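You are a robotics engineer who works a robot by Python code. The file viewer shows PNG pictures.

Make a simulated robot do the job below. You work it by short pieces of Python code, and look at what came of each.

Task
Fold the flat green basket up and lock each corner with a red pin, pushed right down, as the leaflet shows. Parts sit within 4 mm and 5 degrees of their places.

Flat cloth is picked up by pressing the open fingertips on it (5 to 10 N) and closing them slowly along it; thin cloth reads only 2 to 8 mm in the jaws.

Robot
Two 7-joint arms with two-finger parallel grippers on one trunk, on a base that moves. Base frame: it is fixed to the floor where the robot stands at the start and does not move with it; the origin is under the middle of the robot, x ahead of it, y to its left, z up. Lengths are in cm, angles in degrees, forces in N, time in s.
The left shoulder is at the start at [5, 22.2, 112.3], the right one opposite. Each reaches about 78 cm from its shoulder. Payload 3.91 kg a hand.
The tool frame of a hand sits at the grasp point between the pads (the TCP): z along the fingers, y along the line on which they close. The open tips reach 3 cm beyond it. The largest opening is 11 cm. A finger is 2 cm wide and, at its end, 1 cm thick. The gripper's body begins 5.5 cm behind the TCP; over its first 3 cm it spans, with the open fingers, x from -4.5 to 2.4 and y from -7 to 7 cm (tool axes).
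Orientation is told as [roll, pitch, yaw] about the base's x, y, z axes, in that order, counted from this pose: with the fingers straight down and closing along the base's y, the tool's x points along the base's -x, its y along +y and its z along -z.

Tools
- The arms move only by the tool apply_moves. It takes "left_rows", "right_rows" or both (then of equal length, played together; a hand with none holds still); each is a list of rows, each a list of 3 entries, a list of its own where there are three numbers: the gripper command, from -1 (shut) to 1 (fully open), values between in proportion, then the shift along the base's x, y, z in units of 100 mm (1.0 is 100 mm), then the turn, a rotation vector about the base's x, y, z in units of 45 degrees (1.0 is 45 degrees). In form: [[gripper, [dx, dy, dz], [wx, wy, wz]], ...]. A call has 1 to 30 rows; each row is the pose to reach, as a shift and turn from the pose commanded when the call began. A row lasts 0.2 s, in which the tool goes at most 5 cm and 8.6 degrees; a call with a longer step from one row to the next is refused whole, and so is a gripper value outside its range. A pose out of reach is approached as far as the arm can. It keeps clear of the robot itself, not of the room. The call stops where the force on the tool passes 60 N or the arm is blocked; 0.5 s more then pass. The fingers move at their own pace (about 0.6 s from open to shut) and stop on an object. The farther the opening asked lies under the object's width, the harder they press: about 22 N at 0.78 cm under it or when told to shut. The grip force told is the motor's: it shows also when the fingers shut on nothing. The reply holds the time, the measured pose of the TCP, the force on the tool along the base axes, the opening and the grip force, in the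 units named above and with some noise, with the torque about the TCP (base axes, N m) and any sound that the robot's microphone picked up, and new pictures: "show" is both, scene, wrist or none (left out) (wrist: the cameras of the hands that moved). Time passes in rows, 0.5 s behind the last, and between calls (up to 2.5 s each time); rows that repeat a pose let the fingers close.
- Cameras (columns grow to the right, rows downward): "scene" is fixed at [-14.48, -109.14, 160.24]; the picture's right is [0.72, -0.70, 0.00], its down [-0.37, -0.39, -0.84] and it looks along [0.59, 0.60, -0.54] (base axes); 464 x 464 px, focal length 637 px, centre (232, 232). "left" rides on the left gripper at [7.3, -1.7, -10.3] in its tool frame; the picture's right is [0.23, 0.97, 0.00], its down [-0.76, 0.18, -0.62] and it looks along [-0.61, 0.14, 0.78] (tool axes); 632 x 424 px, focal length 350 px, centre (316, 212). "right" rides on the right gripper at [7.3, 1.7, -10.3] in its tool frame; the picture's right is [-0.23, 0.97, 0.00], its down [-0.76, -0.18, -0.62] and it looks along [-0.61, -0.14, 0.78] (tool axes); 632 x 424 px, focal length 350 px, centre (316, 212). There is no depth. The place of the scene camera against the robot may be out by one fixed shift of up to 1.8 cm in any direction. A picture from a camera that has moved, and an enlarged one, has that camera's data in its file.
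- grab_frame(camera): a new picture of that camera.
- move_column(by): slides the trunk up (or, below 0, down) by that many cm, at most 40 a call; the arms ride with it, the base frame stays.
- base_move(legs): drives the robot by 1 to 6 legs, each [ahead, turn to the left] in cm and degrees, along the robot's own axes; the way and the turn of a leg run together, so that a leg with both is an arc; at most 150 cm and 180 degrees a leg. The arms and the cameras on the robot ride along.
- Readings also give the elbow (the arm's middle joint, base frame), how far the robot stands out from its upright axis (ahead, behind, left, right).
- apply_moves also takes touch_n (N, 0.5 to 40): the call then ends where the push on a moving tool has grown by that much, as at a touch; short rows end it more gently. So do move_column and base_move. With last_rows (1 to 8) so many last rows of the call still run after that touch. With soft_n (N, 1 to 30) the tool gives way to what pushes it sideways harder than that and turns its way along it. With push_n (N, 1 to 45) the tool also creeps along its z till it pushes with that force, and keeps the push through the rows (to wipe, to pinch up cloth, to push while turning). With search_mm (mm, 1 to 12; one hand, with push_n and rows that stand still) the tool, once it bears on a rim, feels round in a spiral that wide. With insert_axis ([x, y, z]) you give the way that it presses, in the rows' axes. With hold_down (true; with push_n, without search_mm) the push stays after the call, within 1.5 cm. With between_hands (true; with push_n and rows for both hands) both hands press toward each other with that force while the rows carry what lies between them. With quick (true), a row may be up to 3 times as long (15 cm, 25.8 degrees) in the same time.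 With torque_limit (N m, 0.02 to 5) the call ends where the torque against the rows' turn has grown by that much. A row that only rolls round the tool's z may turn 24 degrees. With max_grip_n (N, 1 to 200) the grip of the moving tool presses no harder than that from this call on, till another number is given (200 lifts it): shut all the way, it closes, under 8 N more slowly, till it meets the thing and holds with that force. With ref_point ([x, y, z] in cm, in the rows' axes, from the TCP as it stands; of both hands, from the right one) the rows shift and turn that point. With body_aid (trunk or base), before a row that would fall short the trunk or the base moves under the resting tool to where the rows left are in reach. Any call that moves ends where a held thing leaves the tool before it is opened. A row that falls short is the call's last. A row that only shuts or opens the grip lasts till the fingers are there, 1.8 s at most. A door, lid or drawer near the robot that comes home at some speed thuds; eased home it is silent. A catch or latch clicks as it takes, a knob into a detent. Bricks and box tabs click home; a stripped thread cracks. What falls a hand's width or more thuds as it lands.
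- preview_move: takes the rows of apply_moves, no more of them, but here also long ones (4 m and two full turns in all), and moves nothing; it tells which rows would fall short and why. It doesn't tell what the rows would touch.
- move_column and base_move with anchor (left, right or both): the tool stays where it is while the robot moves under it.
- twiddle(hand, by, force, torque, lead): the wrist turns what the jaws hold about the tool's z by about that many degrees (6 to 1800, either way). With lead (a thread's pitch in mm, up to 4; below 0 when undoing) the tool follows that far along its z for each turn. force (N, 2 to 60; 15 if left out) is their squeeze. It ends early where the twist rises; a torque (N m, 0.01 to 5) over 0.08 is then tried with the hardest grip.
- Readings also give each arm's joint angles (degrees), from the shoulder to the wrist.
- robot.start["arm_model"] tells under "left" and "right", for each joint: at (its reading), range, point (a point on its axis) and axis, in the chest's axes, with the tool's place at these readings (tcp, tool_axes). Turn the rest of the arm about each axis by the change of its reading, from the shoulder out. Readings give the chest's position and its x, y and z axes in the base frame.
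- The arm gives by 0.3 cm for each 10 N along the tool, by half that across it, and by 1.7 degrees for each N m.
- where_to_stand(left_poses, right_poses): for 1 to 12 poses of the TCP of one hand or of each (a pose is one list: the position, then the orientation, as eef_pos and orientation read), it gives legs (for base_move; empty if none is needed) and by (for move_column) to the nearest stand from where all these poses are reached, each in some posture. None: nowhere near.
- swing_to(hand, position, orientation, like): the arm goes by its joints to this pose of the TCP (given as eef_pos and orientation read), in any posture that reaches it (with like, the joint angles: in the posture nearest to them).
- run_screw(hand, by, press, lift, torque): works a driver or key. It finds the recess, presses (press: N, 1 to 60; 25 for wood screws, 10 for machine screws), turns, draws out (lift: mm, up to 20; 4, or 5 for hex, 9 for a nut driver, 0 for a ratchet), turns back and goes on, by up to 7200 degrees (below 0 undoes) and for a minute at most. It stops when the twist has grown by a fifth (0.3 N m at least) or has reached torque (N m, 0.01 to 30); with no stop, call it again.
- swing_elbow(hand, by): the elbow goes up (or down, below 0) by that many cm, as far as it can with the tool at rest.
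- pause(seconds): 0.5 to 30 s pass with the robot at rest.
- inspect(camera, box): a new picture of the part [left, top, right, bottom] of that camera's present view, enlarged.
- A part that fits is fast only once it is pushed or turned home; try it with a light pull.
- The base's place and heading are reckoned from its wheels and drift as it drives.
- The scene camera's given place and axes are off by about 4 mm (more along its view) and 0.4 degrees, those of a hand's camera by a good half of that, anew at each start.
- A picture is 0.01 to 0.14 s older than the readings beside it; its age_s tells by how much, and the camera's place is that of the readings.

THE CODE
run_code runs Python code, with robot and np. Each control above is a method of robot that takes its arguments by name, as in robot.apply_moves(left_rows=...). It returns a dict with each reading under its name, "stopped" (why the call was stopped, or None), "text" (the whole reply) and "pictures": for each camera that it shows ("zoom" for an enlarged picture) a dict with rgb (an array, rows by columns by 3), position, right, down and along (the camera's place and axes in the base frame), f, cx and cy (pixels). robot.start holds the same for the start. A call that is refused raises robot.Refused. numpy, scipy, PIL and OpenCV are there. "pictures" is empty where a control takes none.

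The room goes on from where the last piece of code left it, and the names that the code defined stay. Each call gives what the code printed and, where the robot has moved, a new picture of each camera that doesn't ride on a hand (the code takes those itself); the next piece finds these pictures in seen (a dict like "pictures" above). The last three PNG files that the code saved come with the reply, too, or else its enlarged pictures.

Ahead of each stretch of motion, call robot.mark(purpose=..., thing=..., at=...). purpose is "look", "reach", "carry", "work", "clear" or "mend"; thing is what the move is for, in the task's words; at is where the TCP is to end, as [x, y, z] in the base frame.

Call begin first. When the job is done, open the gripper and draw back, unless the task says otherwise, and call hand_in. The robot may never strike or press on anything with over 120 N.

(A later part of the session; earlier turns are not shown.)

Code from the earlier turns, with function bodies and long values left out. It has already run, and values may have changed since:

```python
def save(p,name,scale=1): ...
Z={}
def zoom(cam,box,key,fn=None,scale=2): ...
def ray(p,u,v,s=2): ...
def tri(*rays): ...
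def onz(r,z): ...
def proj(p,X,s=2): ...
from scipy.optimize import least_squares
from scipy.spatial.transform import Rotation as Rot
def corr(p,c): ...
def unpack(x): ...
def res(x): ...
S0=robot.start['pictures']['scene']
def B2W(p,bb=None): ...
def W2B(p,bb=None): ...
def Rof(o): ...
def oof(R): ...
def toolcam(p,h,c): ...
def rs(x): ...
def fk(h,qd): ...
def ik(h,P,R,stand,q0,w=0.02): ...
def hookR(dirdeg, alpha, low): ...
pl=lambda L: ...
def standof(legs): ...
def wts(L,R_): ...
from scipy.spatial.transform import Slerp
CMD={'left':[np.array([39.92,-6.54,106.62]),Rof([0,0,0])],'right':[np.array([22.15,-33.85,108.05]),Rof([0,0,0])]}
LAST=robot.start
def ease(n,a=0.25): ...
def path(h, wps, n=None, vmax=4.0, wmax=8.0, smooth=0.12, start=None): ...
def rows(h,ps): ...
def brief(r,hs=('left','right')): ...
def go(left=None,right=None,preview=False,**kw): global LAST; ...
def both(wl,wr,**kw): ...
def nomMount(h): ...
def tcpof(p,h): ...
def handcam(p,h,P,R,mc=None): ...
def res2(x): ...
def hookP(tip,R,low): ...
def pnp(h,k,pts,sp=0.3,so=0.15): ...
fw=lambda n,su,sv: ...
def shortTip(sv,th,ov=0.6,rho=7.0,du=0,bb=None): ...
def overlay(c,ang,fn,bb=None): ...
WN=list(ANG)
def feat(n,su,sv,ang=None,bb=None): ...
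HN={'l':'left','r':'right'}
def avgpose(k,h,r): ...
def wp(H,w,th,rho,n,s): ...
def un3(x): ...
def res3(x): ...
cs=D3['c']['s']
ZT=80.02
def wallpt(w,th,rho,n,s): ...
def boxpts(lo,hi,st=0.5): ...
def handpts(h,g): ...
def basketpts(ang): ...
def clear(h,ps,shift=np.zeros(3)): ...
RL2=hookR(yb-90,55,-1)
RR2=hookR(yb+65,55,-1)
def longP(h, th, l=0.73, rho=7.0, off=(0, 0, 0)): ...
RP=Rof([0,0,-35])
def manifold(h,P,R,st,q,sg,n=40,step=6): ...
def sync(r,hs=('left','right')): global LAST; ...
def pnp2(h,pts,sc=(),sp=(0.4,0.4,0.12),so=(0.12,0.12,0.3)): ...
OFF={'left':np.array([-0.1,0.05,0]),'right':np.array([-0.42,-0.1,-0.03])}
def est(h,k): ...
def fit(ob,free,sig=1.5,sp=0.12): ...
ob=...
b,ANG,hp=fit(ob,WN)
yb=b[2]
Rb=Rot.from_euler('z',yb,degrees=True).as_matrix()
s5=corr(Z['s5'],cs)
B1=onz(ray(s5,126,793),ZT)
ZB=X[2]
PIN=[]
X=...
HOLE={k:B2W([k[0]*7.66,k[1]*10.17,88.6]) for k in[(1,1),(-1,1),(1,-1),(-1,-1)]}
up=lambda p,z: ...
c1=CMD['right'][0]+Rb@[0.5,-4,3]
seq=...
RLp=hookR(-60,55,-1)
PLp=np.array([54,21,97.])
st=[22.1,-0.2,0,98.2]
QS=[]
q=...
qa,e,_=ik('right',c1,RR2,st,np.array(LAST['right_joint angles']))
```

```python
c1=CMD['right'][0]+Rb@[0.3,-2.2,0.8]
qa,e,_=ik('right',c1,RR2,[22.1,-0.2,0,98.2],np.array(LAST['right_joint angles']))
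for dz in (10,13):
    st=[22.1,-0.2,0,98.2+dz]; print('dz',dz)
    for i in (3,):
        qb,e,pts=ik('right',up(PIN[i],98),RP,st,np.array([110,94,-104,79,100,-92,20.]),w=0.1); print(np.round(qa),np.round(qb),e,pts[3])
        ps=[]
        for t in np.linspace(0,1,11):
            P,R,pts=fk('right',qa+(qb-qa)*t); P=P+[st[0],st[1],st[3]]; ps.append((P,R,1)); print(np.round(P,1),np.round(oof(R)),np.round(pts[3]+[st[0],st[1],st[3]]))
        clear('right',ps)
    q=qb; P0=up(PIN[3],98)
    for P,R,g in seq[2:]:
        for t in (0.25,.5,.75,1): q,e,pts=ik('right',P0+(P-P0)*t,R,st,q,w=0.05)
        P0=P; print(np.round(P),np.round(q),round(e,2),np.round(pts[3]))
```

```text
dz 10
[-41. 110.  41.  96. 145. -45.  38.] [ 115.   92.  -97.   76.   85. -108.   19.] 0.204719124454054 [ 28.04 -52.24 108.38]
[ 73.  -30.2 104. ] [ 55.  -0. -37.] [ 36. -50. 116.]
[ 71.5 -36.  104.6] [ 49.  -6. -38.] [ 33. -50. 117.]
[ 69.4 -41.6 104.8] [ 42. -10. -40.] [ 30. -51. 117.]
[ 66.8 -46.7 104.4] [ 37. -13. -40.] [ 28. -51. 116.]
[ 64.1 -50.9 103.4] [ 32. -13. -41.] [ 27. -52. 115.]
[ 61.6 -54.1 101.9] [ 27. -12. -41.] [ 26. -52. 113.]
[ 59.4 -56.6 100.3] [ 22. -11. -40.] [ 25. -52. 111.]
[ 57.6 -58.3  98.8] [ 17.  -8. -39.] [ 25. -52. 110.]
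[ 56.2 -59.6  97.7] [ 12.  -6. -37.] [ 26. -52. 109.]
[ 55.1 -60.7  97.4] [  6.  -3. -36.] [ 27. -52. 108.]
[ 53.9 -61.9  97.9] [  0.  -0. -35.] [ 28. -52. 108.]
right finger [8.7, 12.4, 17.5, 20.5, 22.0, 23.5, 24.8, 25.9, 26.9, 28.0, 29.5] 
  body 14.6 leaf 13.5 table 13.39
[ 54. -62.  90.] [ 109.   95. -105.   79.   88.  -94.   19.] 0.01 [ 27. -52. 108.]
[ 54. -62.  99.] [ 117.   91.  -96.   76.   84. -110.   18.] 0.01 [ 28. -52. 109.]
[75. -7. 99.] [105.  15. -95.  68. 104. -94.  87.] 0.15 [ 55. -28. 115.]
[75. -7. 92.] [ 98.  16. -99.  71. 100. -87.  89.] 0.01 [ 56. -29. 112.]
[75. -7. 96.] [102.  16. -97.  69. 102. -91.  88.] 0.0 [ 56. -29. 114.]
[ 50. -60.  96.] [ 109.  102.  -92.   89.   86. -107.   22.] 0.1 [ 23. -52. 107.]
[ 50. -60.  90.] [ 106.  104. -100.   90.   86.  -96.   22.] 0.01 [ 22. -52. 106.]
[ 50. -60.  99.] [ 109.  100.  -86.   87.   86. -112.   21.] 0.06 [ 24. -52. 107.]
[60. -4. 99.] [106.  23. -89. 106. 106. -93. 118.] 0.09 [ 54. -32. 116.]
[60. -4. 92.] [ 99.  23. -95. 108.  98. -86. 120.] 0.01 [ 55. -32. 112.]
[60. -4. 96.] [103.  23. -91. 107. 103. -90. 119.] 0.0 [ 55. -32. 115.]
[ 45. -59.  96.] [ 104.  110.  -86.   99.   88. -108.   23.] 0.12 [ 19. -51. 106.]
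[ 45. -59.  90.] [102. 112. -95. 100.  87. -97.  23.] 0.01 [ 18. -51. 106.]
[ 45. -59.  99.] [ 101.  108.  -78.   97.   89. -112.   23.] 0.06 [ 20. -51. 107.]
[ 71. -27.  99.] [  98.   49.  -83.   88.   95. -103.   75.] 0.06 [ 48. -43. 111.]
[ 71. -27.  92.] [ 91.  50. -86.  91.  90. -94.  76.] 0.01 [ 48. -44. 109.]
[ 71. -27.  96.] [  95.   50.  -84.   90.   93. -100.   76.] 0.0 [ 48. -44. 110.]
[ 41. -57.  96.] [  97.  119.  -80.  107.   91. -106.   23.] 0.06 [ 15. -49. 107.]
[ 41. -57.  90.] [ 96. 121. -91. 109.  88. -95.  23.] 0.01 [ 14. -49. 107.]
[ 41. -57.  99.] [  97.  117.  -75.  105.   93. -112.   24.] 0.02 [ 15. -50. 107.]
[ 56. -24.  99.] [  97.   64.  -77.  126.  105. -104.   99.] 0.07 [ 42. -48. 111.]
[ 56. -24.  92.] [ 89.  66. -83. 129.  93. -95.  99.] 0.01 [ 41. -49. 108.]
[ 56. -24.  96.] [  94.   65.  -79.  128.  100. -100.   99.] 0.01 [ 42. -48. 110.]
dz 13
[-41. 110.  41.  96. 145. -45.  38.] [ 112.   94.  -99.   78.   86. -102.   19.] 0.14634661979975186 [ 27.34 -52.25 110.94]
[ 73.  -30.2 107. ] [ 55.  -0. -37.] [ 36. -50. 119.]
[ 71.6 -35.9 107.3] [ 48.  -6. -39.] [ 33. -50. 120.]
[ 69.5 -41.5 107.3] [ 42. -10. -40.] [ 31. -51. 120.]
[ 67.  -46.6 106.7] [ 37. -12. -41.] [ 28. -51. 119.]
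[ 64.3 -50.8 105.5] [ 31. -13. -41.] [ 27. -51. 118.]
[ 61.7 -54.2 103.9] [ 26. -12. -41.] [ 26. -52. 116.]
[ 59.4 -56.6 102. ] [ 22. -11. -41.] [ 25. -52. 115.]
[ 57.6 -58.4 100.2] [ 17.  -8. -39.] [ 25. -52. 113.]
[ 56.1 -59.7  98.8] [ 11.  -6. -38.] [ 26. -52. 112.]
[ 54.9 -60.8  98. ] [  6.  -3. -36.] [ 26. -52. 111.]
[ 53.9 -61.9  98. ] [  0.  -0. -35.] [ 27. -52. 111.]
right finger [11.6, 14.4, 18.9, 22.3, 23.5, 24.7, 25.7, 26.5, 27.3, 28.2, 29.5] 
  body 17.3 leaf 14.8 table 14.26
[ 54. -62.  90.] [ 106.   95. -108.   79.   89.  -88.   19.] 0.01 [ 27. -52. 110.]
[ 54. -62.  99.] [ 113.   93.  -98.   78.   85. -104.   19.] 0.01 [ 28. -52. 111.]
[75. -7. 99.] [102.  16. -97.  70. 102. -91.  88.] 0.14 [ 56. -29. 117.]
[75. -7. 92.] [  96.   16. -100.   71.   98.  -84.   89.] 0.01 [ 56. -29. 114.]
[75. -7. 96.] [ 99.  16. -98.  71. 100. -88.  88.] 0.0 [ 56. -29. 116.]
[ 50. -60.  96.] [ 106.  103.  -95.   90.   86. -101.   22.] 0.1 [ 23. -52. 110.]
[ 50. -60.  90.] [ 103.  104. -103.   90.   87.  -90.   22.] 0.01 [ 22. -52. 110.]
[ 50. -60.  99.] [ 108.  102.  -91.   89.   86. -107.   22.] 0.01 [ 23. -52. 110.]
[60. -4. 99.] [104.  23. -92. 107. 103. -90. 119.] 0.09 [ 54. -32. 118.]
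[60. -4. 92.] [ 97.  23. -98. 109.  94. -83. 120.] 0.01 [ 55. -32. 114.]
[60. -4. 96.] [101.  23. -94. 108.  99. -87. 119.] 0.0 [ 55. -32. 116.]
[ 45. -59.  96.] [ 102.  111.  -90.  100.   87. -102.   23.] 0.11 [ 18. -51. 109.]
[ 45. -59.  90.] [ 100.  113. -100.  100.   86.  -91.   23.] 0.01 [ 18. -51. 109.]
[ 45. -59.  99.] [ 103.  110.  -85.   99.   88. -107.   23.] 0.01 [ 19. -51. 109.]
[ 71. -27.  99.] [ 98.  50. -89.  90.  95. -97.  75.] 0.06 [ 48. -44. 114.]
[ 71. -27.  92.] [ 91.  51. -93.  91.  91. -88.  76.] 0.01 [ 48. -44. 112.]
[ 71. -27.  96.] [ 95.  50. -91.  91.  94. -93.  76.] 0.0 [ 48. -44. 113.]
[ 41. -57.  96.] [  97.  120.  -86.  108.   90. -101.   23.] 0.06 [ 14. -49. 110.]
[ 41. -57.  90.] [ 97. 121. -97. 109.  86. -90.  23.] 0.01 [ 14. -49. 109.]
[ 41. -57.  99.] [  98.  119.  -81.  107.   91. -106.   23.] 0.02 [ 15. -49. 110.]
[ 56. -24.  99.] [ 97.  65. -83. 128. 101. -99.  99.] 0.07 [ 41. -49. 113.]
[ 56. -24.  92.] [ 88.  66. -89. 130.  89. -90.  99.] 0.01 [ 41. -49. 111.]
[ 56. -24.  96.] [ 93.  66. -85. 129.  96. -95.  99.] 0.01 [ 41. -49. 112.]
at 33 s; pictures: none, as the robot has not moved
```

```python
c1=CMD['right'][0]+Rb@[-0.3,-5.5,1.5]; GO=-0.3
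mv=both([(CMD['left'][0]+Rb@[-1.2,3,0.3],RL2,1),(np.array([54,19,94.]),RLp,1)],[(c1,RR2,GO)],vmax=3.8)
clear('left',mv['left']);clear('right',mv['right']); r=go(**mv,preview=True); assert 'every row' in r['text']
robot.mark(purpose='clear',thing='long walls of the green basket',at=(c1+[0,0,13]).tolist())
r=go(**mv)
r=robot.move_column(by=13); sync(r)
tgt=up(PIN[3],98)-OFF['right']
robot.mark(purpose='reach',thing='first red pin',at=up(PIN[3],90.7).tolist())
r=robot.swing_to(hand='right',position=tgt.tolist(),orientation=[0,0,-35],like=[112,94,-99,78,86,-102,19]); sync(r)
save(robot.grab_frame(camera='left')['pictures']['left'],'a.png',2); save(robot.grab_frame(camera='right')['pictures']['right'],'b.png',2)
```

```text
left finger [0.5, 3.5, 6.5, 8.7, 10.2, 12.2, 14.6, 17.0, 17.9] 
  body 7.0 leaf 38.2 table 6.26
right finger [0.1, 0.4, 0.7, 1.2, 1.8, 2.5, 3.2, 3.9, 4.1] 
  body 5.3 leaf 9.9 table 6.37
every row is in reach
t 36.1 stopped: None {}
  left [53.98, 18.99, 94.01] [55.2, -0.2, -150.0] cmd [54. 19. 94.] [  55.    0. -150.] F [-0.8, -0.8, 0.5] M [0.0, -0.01, -0.01] op 11.0 0.1 
     q [157.1, 100.0, -134.2, 142.9, -67.0, 56.7, 78.4] elb [27.3, 51.53, 94.21]
  right [72.13, -33.12, 94.92] [55.0, 0.1, -37.1] cmd [ 71.76 -33.28  94.72] [ 55.     0.   -37.21] F [-0.2, 0.5, -0.4] M [0.04, -0.02, 0.04] op 3.8 0.0 
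     q [-37.9, 106.3, 40.7, 93.7, 144.5, -51.1, 35.9] elb [34.32, -50.64, 104.96]
t 38.2 stopped: None {}
  left [54.03, 19.01, 106.94] [55.2, -0.2, -150.1] cmd [ 54.03  19.01 106.94] [  55.2   -0.2 -150.1] F [0.2, -0.2, 0.4] M [0.01, 0.01, 0.0] op 11.0 0.1 
     q [157.0, 99.8, -134.0, 142.8, -66.8, 56.7, 78.4] elb [27.73, 51.43, 107.23]
  right [72.19, -33.24, 107.71] [55.1, 0.1, -37.1] cmd [ 72.19 -33.24 107.71] [ 55.1   0.1 -37.1] F [-0.2, 0.3, 0.4] M [-0.03, -0.01, -0.03] op 3.8 0.0 
     q [-38.7, 106.0, 41.9, 93.6, 143.9, -51.4, 36.3] elb [34.39, -50.6, 117.64]
[22.37, -0.14, -0.5] [22.41, -0.12, 111.04]
t 43.4 stopped: None {}
  left [54.05, 18.98, 107.04] [55.2, -0.2, -150.1] cmd [ 54.05  18.98 107.04] [  55.2   -0.2 -150.1] F [0.1, 0.1, 0.3] M [-0.03, 0.02, 0.01] op 11.0 0.1 
     q [157.8, 99.7, -134.3, 142.7, -66.6, 56.9, 78.6] elb [27.52, 51.96, 107.18]
  right [54.29, -61.75, 98.09] [0.1, -0.2, -35.0] cmd [ 54.29 -61.75  98.09] [  0.1  -0.2 -35. ] F [-0.7, -0.2, 0.5] M [0.01, 0.0, -0.01] op 3.8 0.2 
     q [94.0, 93.2, -82.0, 78.1, 87.2, -101.5, 19.4] elb [27.59, -52.13, 111.29]
[22.37, -0.14, -0.5] [22.45, -0.07, 110.97]
at 43 s; pictures: scene, a.png, b.png
```

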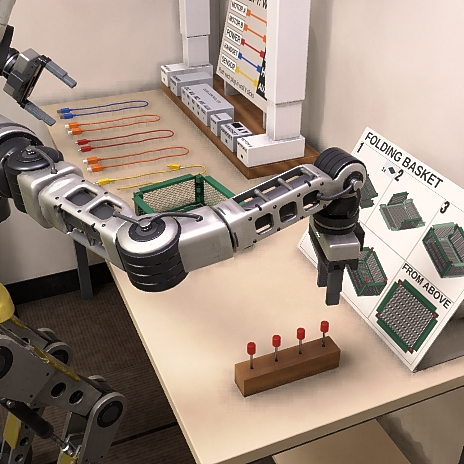

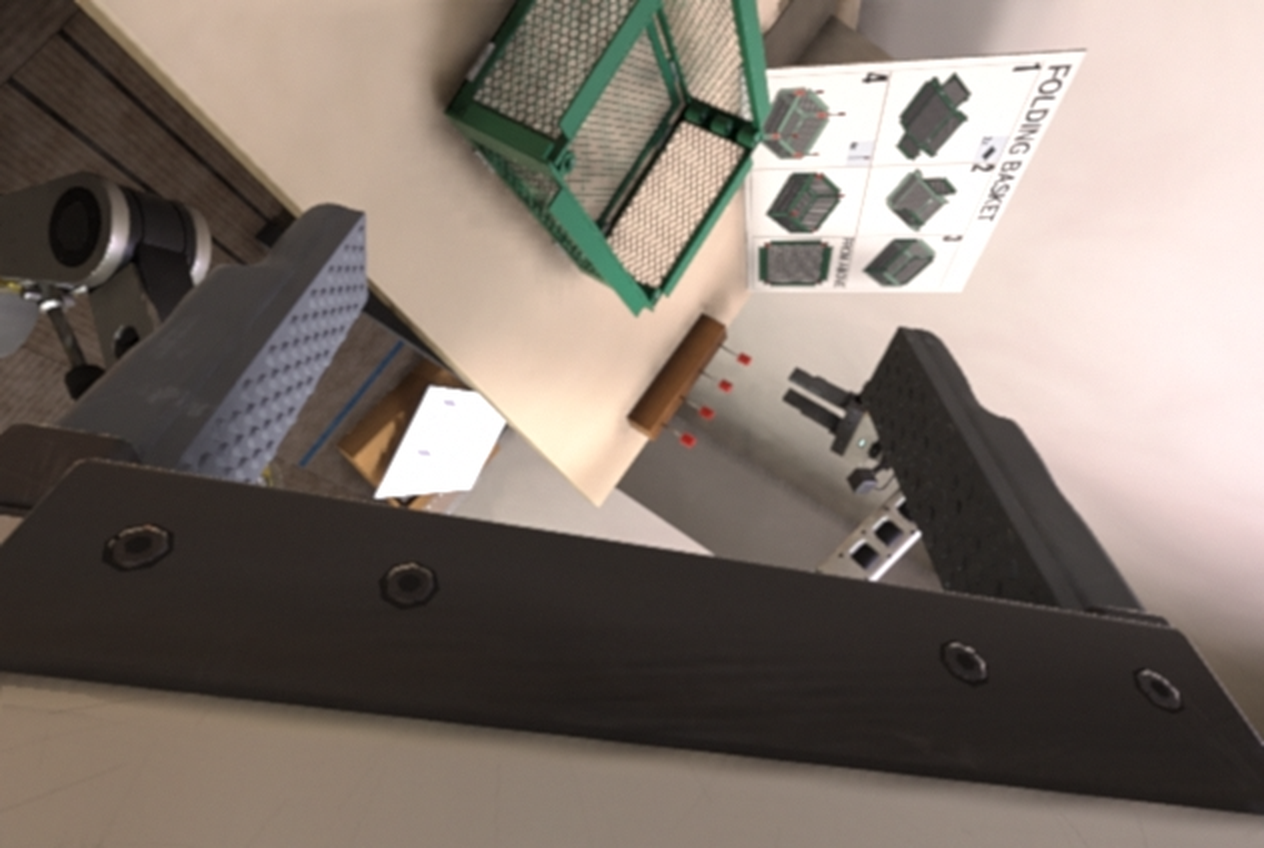

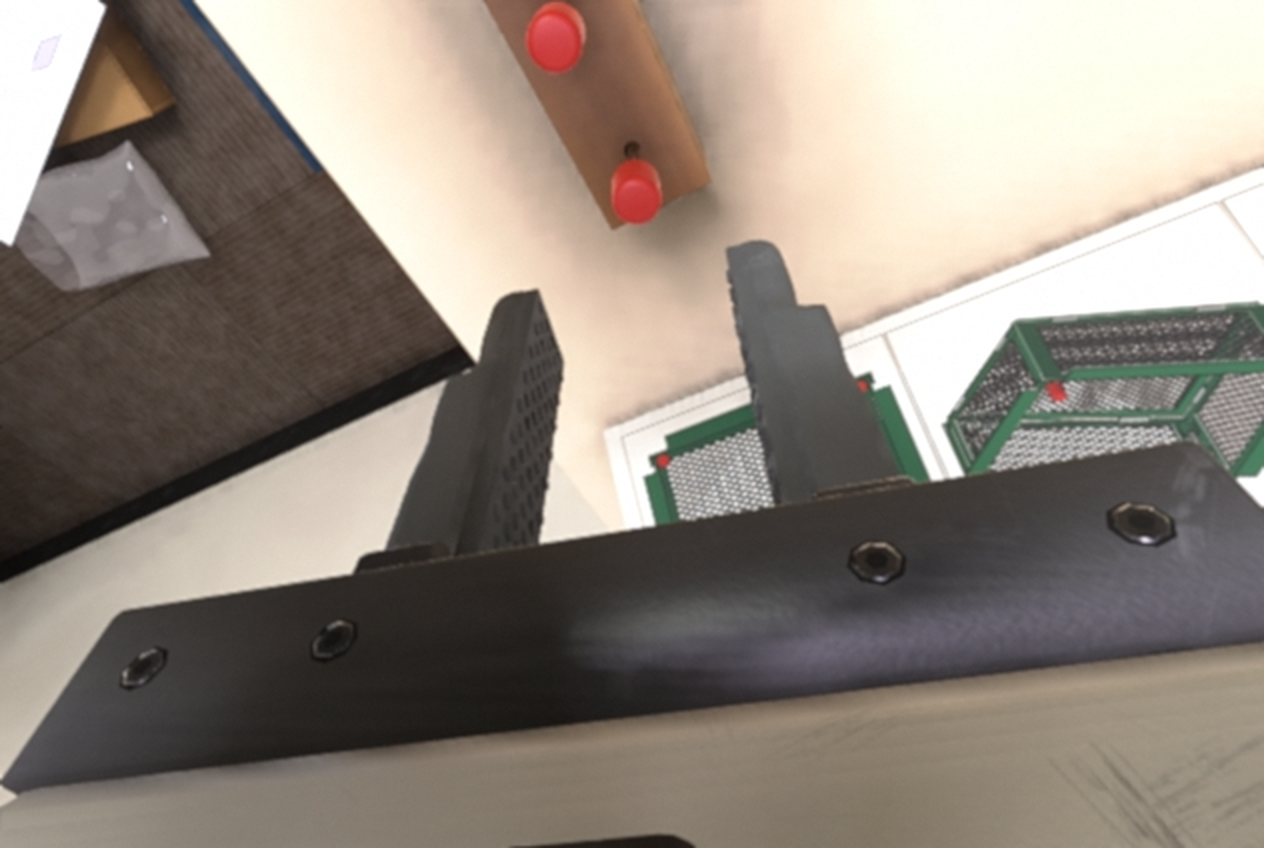

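```python
zoom('right',[180,0,450,181],'r14','a.png');zoom('scene',[285,275,365,355],'s19','b.png');zoom('left',[300,145,450,245],'l14','c.png');
```

```text
at 43 s; pictures: a.png, b.png, c.png
```

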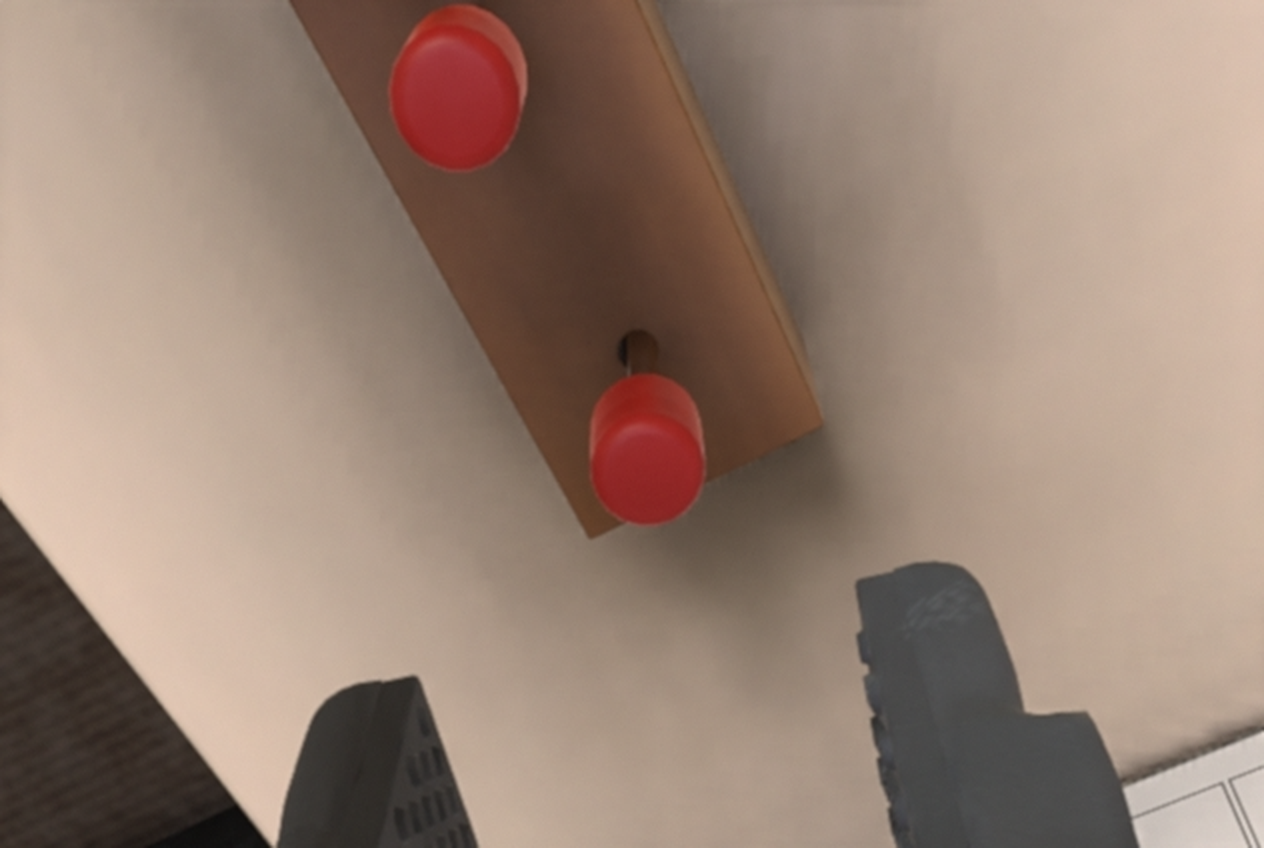

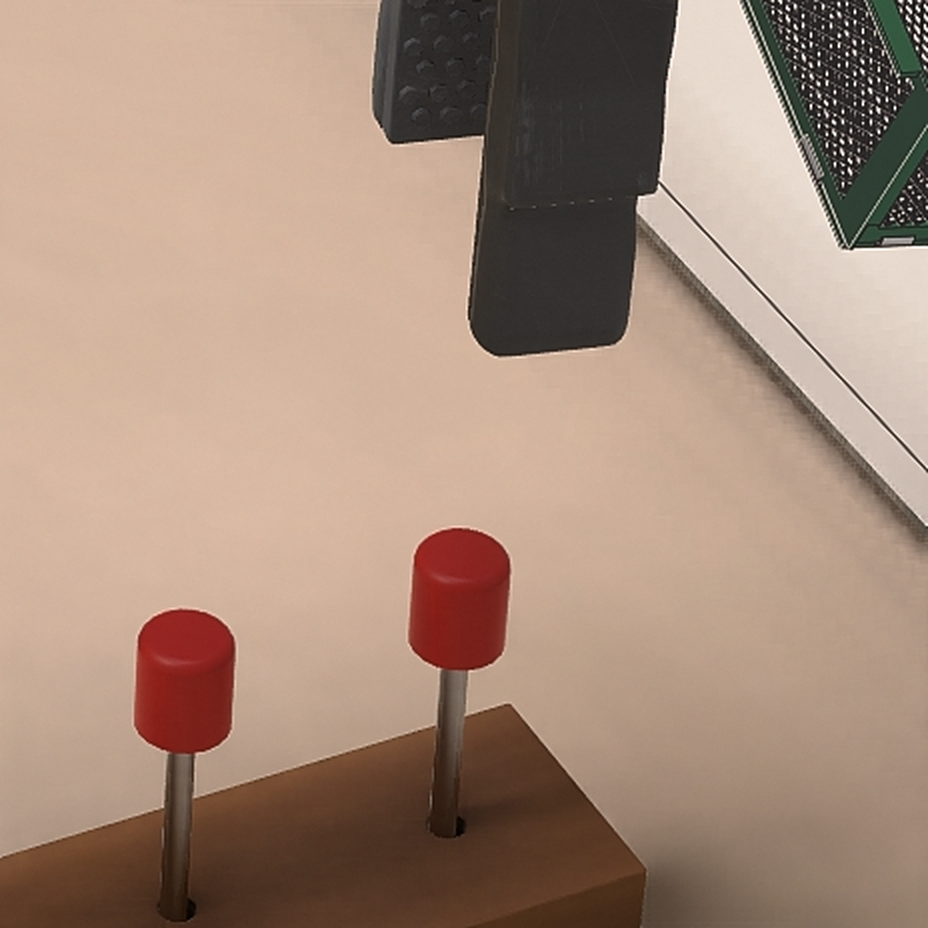

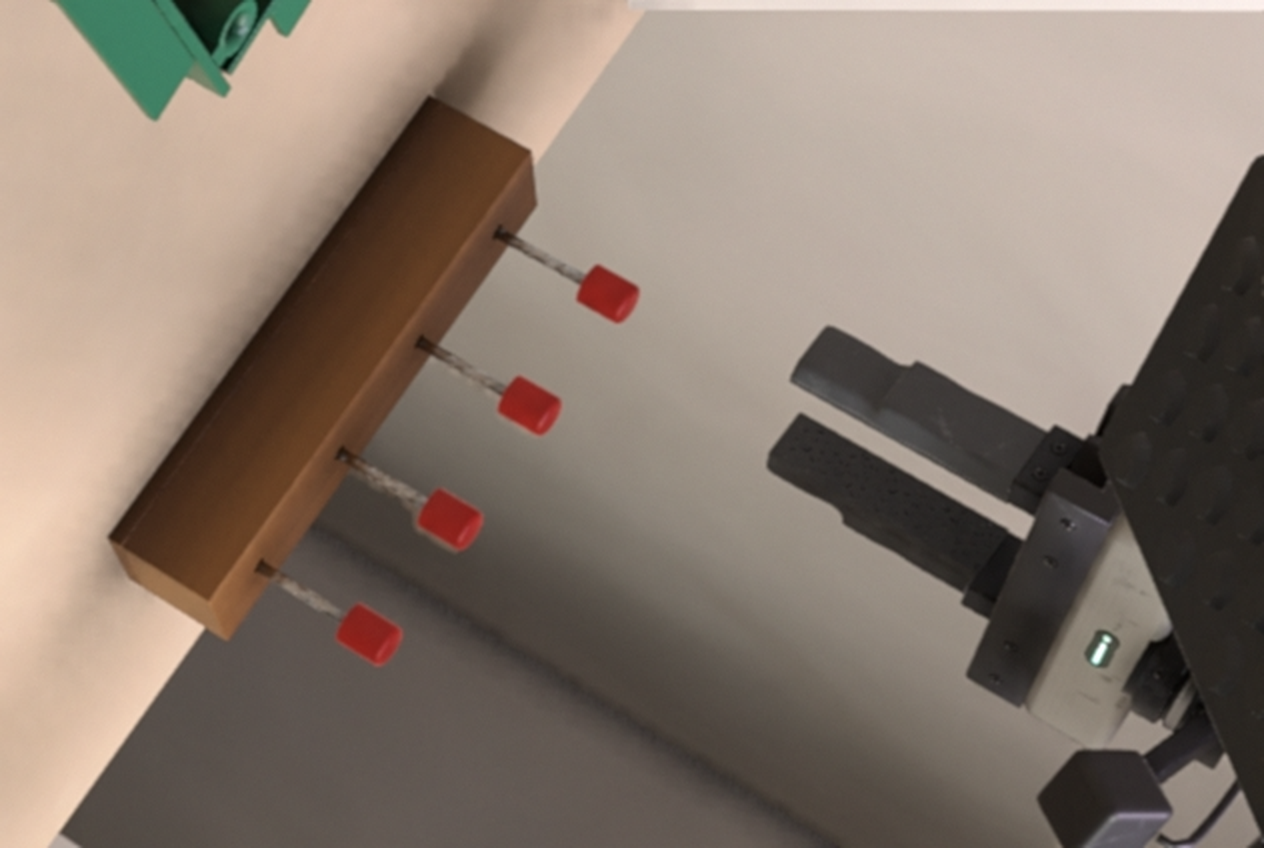

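```python
c=corr(Z['s19'],cs)
H4=onz(ray(c,447,827),ZB); Ca=onz(ray(c,510,703),ZB); Cb=onz(ray(c,645,868),ZB)
Pr,Rr=pnp2('right',[('r14',H4,638,350),('r14',Ca,823,425),('r14',Cb,590,539)],[('s19',[.97,1.94,2.97],393,143)])
hc=handcam(Z['r14'],'right',Pr,Rr)
T4,e4=tri(ray(hc,648,474),ray(c,462,555)); T3,e3=tri(ray(hc,454,102),ray(c,186,637))
print(Pr,oof(Rr),'\nH4',H4,'T4',T4,e4,'T3',T3,e3,onz(ray(c,177,909),ZB))
print(proj(hc,Pr+Rr@[.97,1.94,2.97]),proj(hc,Pr+Rr@[.97,-1.94,2.97]))
print(tri(ray(c,457,641),(T4*0.67+H4*0.33,np.array([0,0,1.]))))
```

```text
right true-reading [-0.41  0.06 -0.03  0.05  0.06  0.03] res [-1.1 -0.   0.1  0.1  0.9 -0.8 -0.8  0.3]
[ 53.94 -61.74  98.06] [  0.07  -0.08 -34.98] 
H4 [ 53.91 -61.99  83.94] T4 [ 53.91 -61.78  89.04] [0.01, 0.01] T3 [ 49.72 -60.16  89.05] [0.02, 0.02] [ 49.73 -60.33  83.94]
[851.95 579.84] [421.35 672.65]
(array([ 53.91, -61.84,  87.45]), [0.01, 0.01])
at 43 s; pictures: none, as the robot has not moved
```

```python
CMD['right']=[Pr,Rr]; RP=Rof([0,0,0]); ZG=90.72
HB=[onz(ray(s5,u,v),ZB) for u,v in[(184,567),(374,509),(559,452),(738,396)]]; HB[3]=H4
G=up(HB[3],ZG)+[0,0.03,0]
ps=path('right',[(G+[0,0,2.5],RP,GO),(G,RP,GO)],vmax=1.6)
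robot.mark(purpose='reach',thing='first red pin',at=G.tolist())
r=go(right=ps+[(G,RP,-1)]*2)
zoom('right',[230,90,410,210],'r15','a.png');zoom('scene',[285,275,365,355],'s20','b.png');zoom('left',[300,145,450,245],'l15','c.png');
```

```text
t 46.0 stopped: None {}
  right [54.14, -62.08, 90.66] [0.1, -0.1, 0.2] cmd [ 53.91 -61.96  90.72] [0. 0. 0.] F [0.3, 0.5, -0.1] M [0.01, -0.02, -0.03] op 1.25 22.4 
     q [85.3, 94.3, -88.2, 78.4, 91.0, -87.2, -16.3] elb [27.07, -52.19, 110.92]
at 46 s; pictures: scene, a.png, b.png, c.png
```

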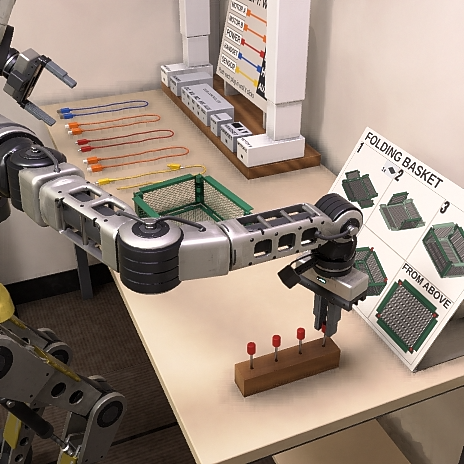

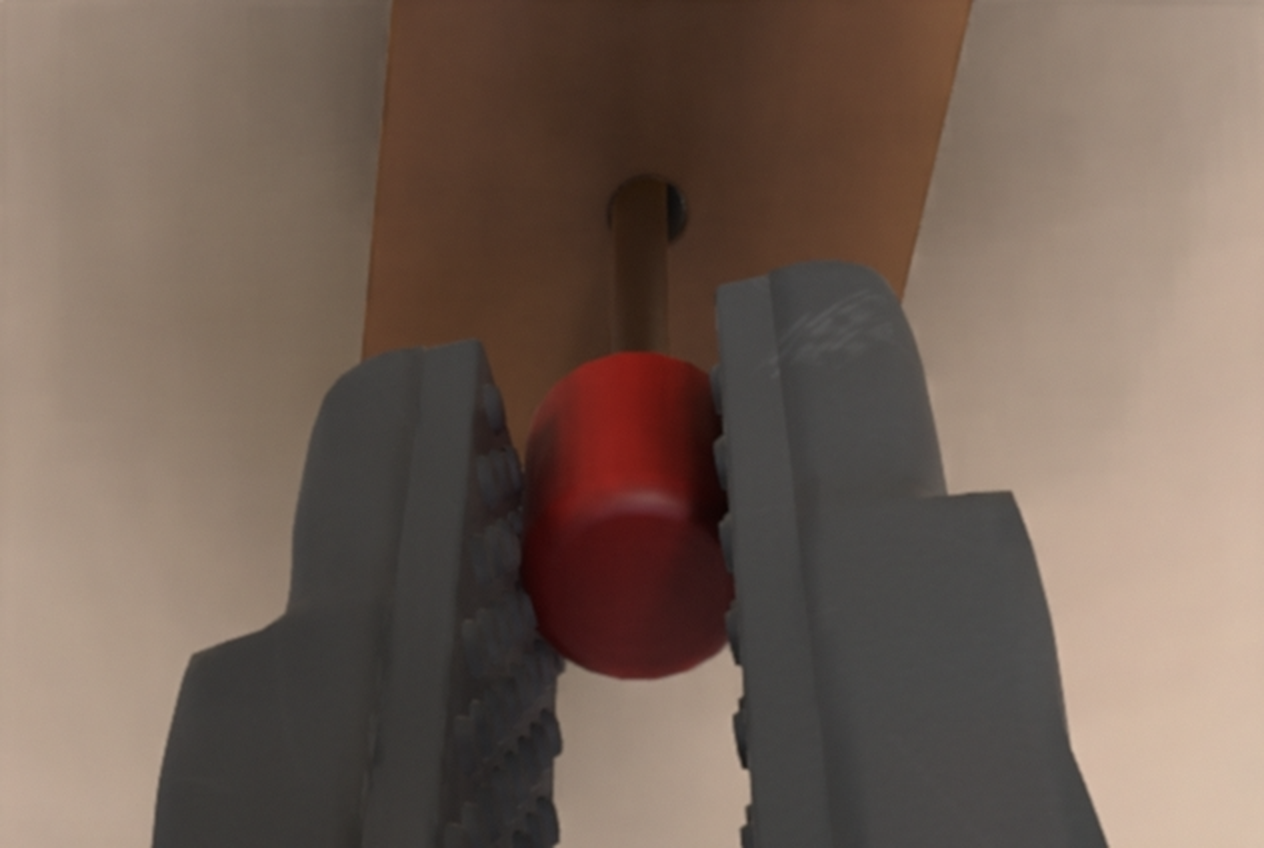

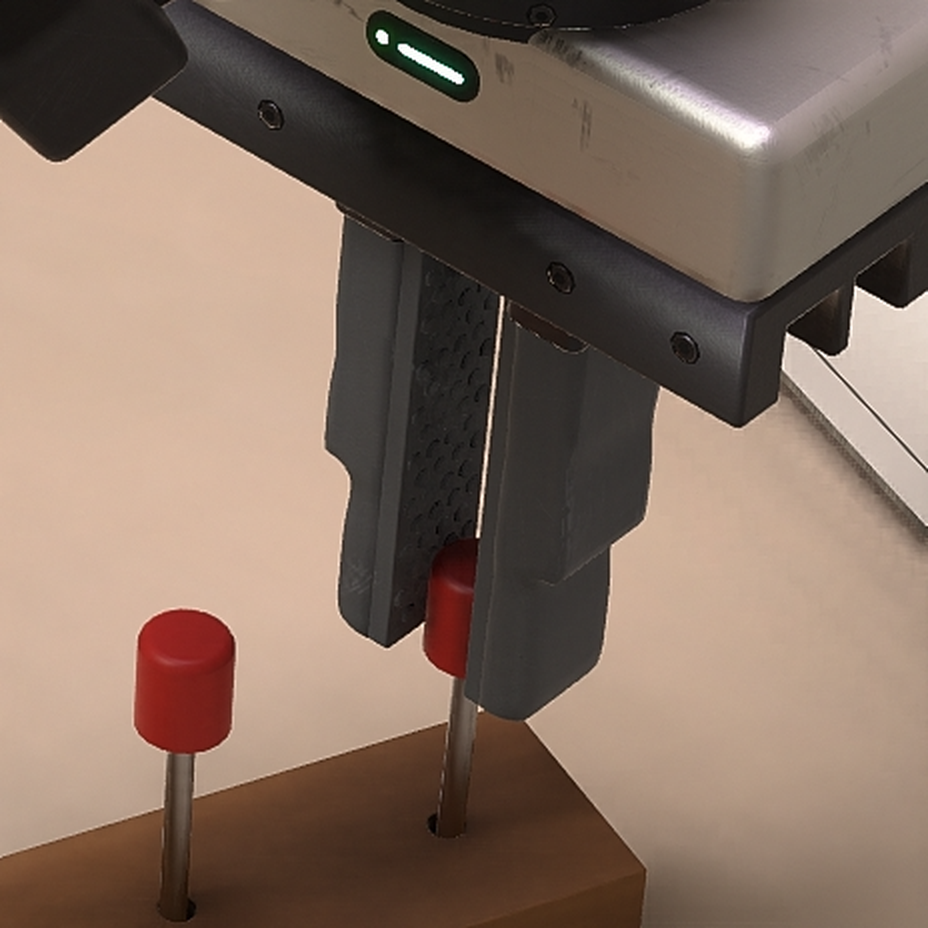

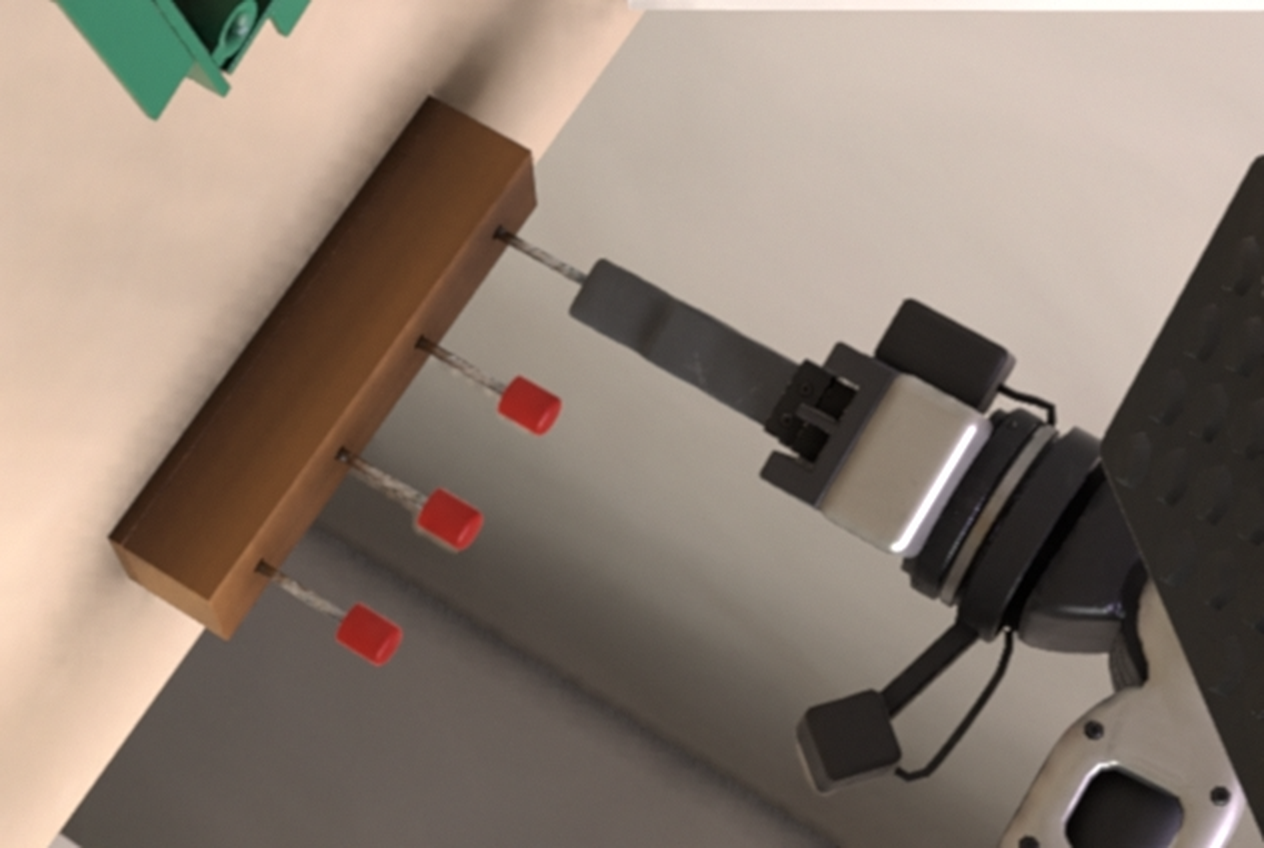

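```python
Pr,Rr=pnp2('right',[('r15',H4,648,211)],[('s20',[.97,0.70,2.97],387,648)])
print(Pr,Rr.T@(tri(ray(handcam(Z['r15'],'right',Pr,Rr),632,592),ray(corr(Z['s20'],cs),478,565))[0]-Pr))
OFF['right']=np.array([-0.37,0.0,-0.02])
G=CMD['right'][0].copy(); A=up(HOLE[(1,1)],99.9)
def carry(G,A,R=None):
    R=RP if R is None else R
    p1=[(G+[0,0,z],RP,-1) for z in(0.3,1.1,2.4,4.0)]
    d=(A-G)*[1,1,0]; L=np.linalg.norm(d); d/=L
    # cubic arc: leaves upward, arrives gently from above
    S_=G+[0,0,4.0]; t=np.linspace(0,1,300)[:,None]; C1=up(G,103.5); C2=up(A-d*L*0.2,103)
    Bz=(1-t)**3*S_+3*t*(1-t)**2*C1+3*t*t*(1-t)*C2+t**3*A; s=np.r_[0,np.cumsum(np.linalg.norm(np.diff(Bz,axis=0),axis=1))]
    n=int(np.ceil(s[-1]/4.2))+3; v=np.minimum(1,np.minimum(0.48+0.2*np.arange(n),(np.arange(n)[::-1]+0.5)/4.5)); ss=np.cumsum(v)/v.sum()
    sl=Slerp([0,1],Rot.from_matrix([RP,R]))
    return p1+[(np.array([np.interp(x*s[-1],s,Bz[:,k]) for k in range(3)]),sl(min(x,1)).as_matrix(),-1) for x in ss]
ps=carry(G,A); print(np.round([W2B(p[0]-[0,0,10.3]) for p in ps],1).tolist())
r=go(right=ps,preview=True); assert 'every row' in r['text']
robot.mark(purpose='carry',thing='first red pin',at=up(HOLE[(1,1)],91.9).tolist())
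r=go(right=ps)
zoom('right',[265,40,385,120],'r16','a.png')
def sbox(X,w=40,dy=0):
    u,v=proj(corr(S0,cs),X,1); return [int(u-w),int(v-w+dy),int(u+w),int(v+w+dy)]
zoom('scene',sbox(HOLE[(1,1)],39,-12),'s21','b.png');zoom('left',[290,120,400,194],'l16','c.png');
```

```text
right true-reading [-0.46  0.05  0.01 -0.    0.   -0.  ] res [-0.1 -0.   0.1  0.1]
[ 53.77 -62.11  90.69] [-0.05 -0.04  1.55]
[[-2.0, -47.9, 80.7], [-2.0, -47.9, 81.5], [-2.0, -47.9, 82.8], [-2.0, -47.9, 84.4], [-1.9, -47.1, 86.2], [-1.5, -44.9, 87.8], [-1.0, -41.5, 89.1], [-0.3, -37.6, 90.0], [0.4, -33.5, 90.6], [1.0, -29.5, 91.1], [1.7, -25.4, 91.3], [2.4, -21.4, 91.5], [3.1, -17.3, 91.6], [3.8, -13.2, 91.6], [4.4, -9.2, 91.6], [5.1, -5.1, 91.4], [5.8, -1.0, 91.1], [6.5, 3.0, 90.8], [7.0, 6.2, 90.4], [7.4, 8.4, 90.0], [7.6, 9.7, 89.7], [7.7, 10.2, 89.6]]
every row is in reach
t 50.8 stopped: None {}
  right [74.84, -7.0, 99.79] [0.0, -0.1, 0.2] cmd [74.62 -6.9  99.9 ] [0. 0. 0.] F [0.4, 0.0, -0.3] M [0.0, 0.01, -0.05] op 1.25 22.5 
     q [95.7, 15.9, -83.6, 69.2, 92.4, -99.3, 53.4] elb [56.73, -28.62, 114.06]
at 51 s; pictures: scene, a.png, b.png, c.png
```

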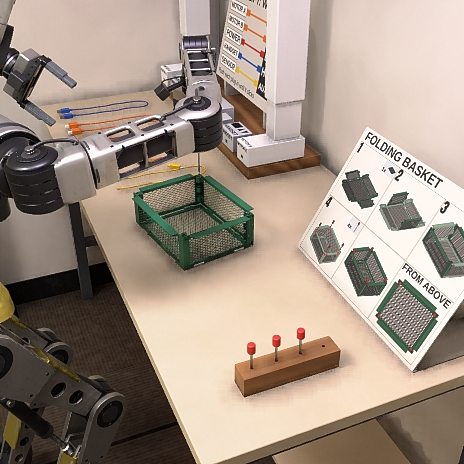

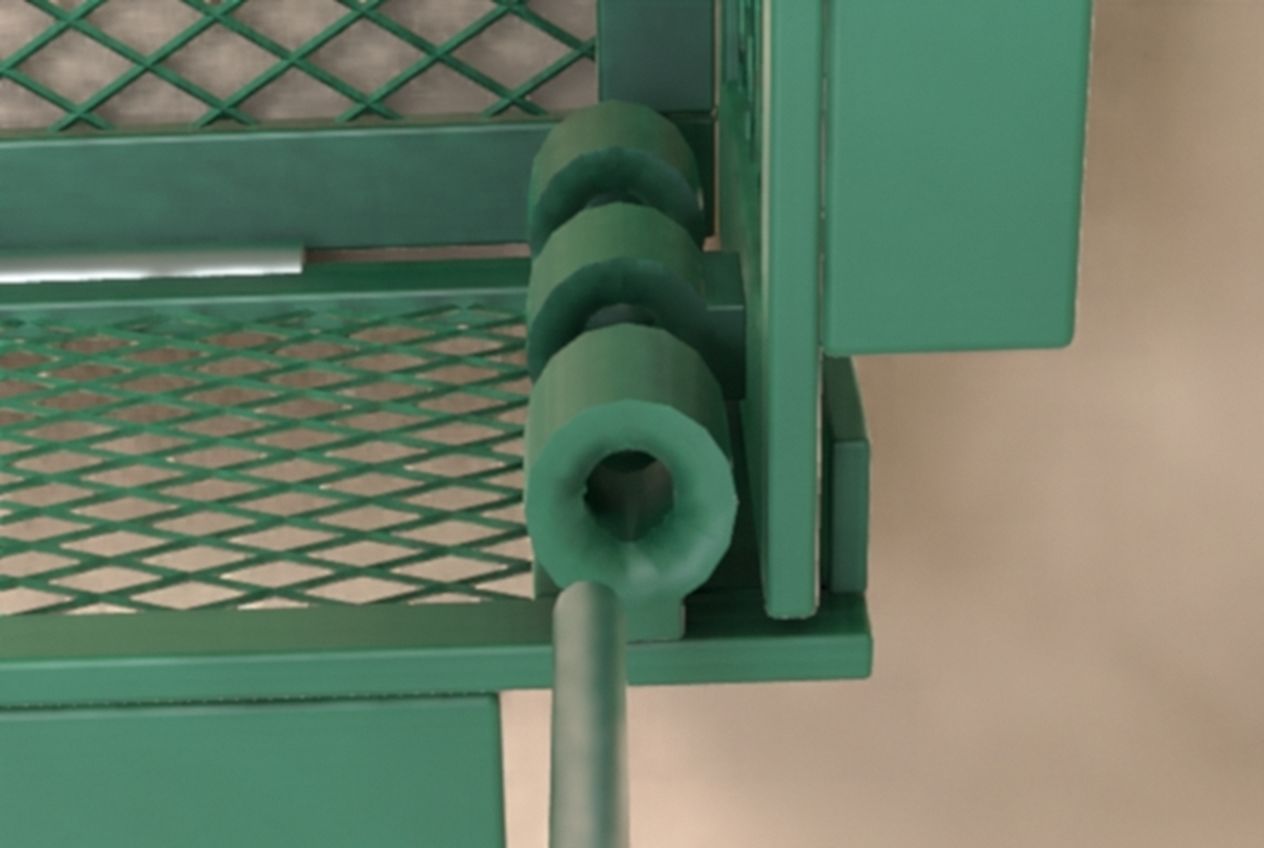

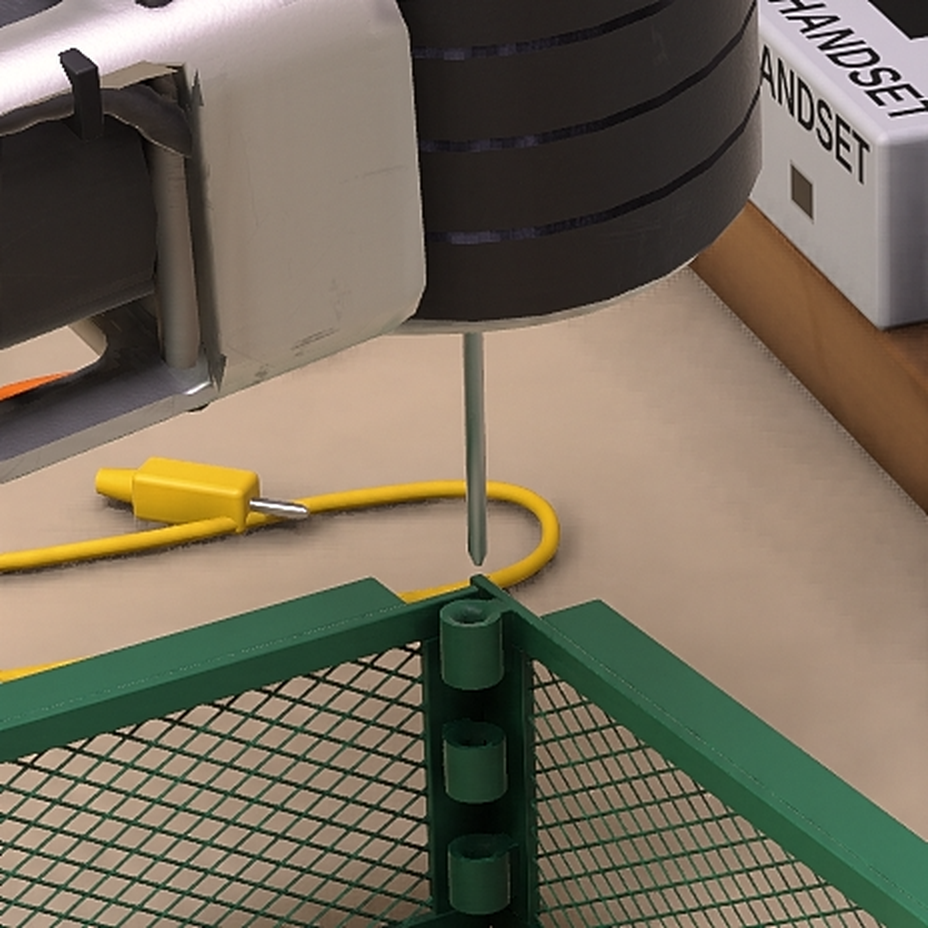

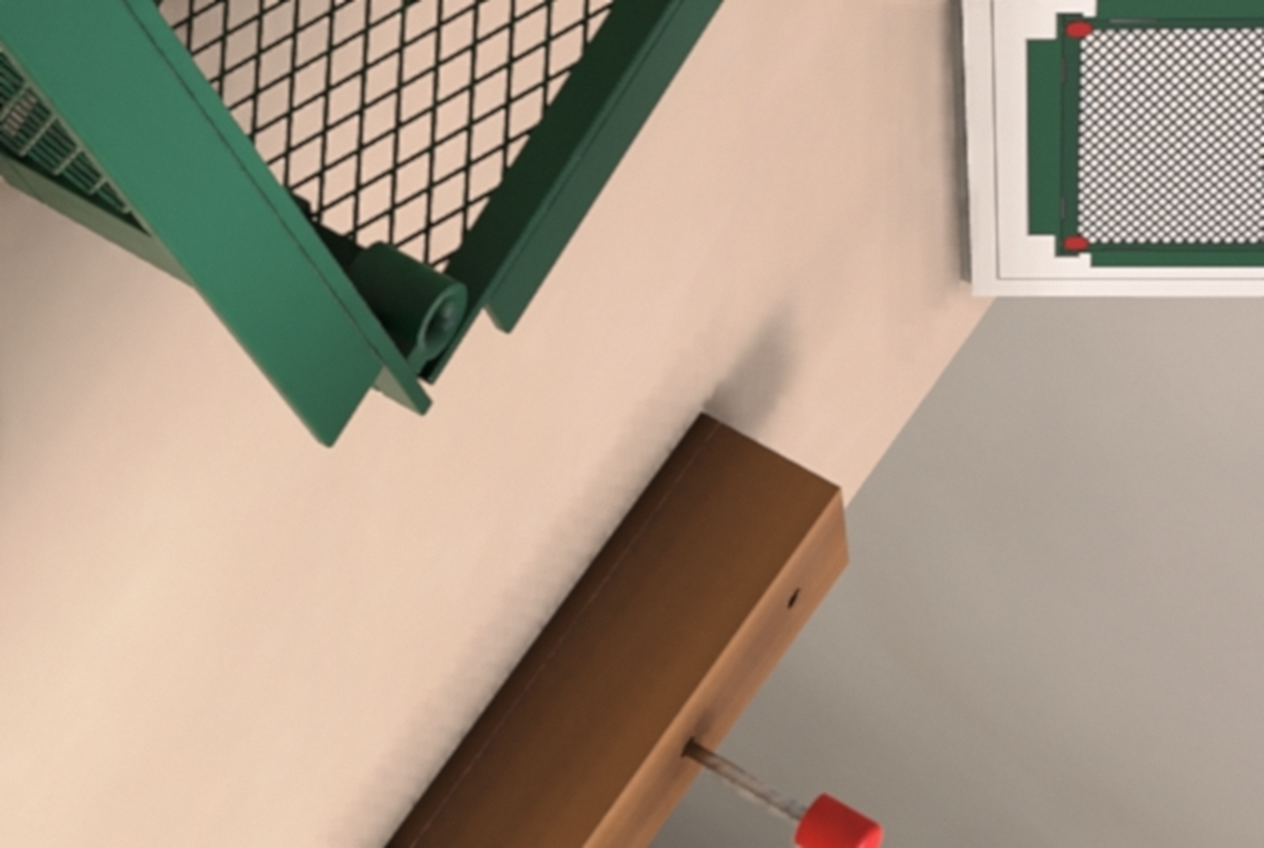

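```python
def align(kh,ks,hole_h,hole_s,pin_h,pin_s,tip_s=None):
    c=corr(Z[ks],cs); Hh=onz(ray(c,*hole_s),88.6)
    P,R=pnp2('right',[(kh,Hh,*hole_h)]); hc=handcam(Z[kh],'right',P,R)
    X,e=tri(ray(hc,*pin_h),ray(c,*pin_s)); print('TCP',P,oof(R),'hole',Hh,'pin end',X,e,'in tool',R.T@(X-P),'need',Hh-X)
    if tip_s: T=tri(ray(c,*tip_s),(X,np.array([0,0,1.])))[0]; print('tip',T,R.T@(T-P))
    return P,R,Hh,X
Pr,Rr,Hh,X=align('r16','s21',(631,506),(471,614),(588,616),(477,548),(477,564))
hc=handcam(Z['r16'],'right',Pr,Rr); print([proj(hc,up(Hh,z)) for z in(88.6,85.7,83.2)])
```

```text
right true-reading [-0.43 -0.26 -0.01 -0.    0.01  0.  ] res [-0. -0.]
TCP [74.49 -7.33 99.86] [0.01 0.01 0.15] hole [74.61 -6.99 88.6 ] pin end [74.6  -7.26 90.18] [0.01, 0.01] in tool [-0.11  0.07  9.68] need [ 0.01  0.27 -1.58]
tip [74.59 -7.26 89.82] [-0.1   0.07 10.04]
[array([630.95, 505.95]), array([622.41, 349.3 ]), array([616.26, 236.44])]
at 51 s; pictures: none, as the robot has not moved
```

```python
def insert(P,R,Hh,X,head_t,name):
    CMD['right']=[P,R]
    a=P+(Hh-X)*[1,1,0]; e=Hh-R@[head_t[0],head_t[1],0]
    zs=[P[2]-0.25,99.2,98.8]+list(np.arange(98.35,92.3,-0.5))+[92.05,91.85,91.7,91.58,91.48]
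    ps=[]
    for i,z in enumerate(zs):
        t=np.clip((98.3-z)/8.1,0,1); q=a+(e-a)*t
        if i==0: q=(q*0.7+P*0.3)
        ps.append((up(q,z),R,-1))
    robot.mark(purpose='work',thing=name+' (push down into the corner)',at=up(e,91.8).tolist())
    r=go(right=ps,touch_n=6); print([l for l in r['text'].split('\n') if ':' not in l or 'sound' in l]); return r
r=insert(Pr,Rr,Hh,X,(-0.05,-0.02),'first red pin')
zoom('right',[230,90,410,210],'r17','a.png');zoom('scene',[120,140,270,290],'s22','b.png');
```

```text
t 55.7 stopped: stopped in row 21 (right hand): the force on the tool changed by as much as was asked; the commanded pose now lies on the row's line, as far along as the tool got {}
  right [74.93, -6.59, 91.73] [0.1, -0.1, 0.2] cmd [74.93 -6.59 91.73] [ 0.1 -0.1  0.2] F [1.1, -0.2, 0.6] M [0.02, 0.03, -0.01] op 1.25 21.9 
     q [87.4, 15.9, -86.1, 70.2, 86.6, -92.1, 53.8] elb [56.46, -28.86, 109.66]
[]
at 56 s; pictures: scene, a.png, b.png
```

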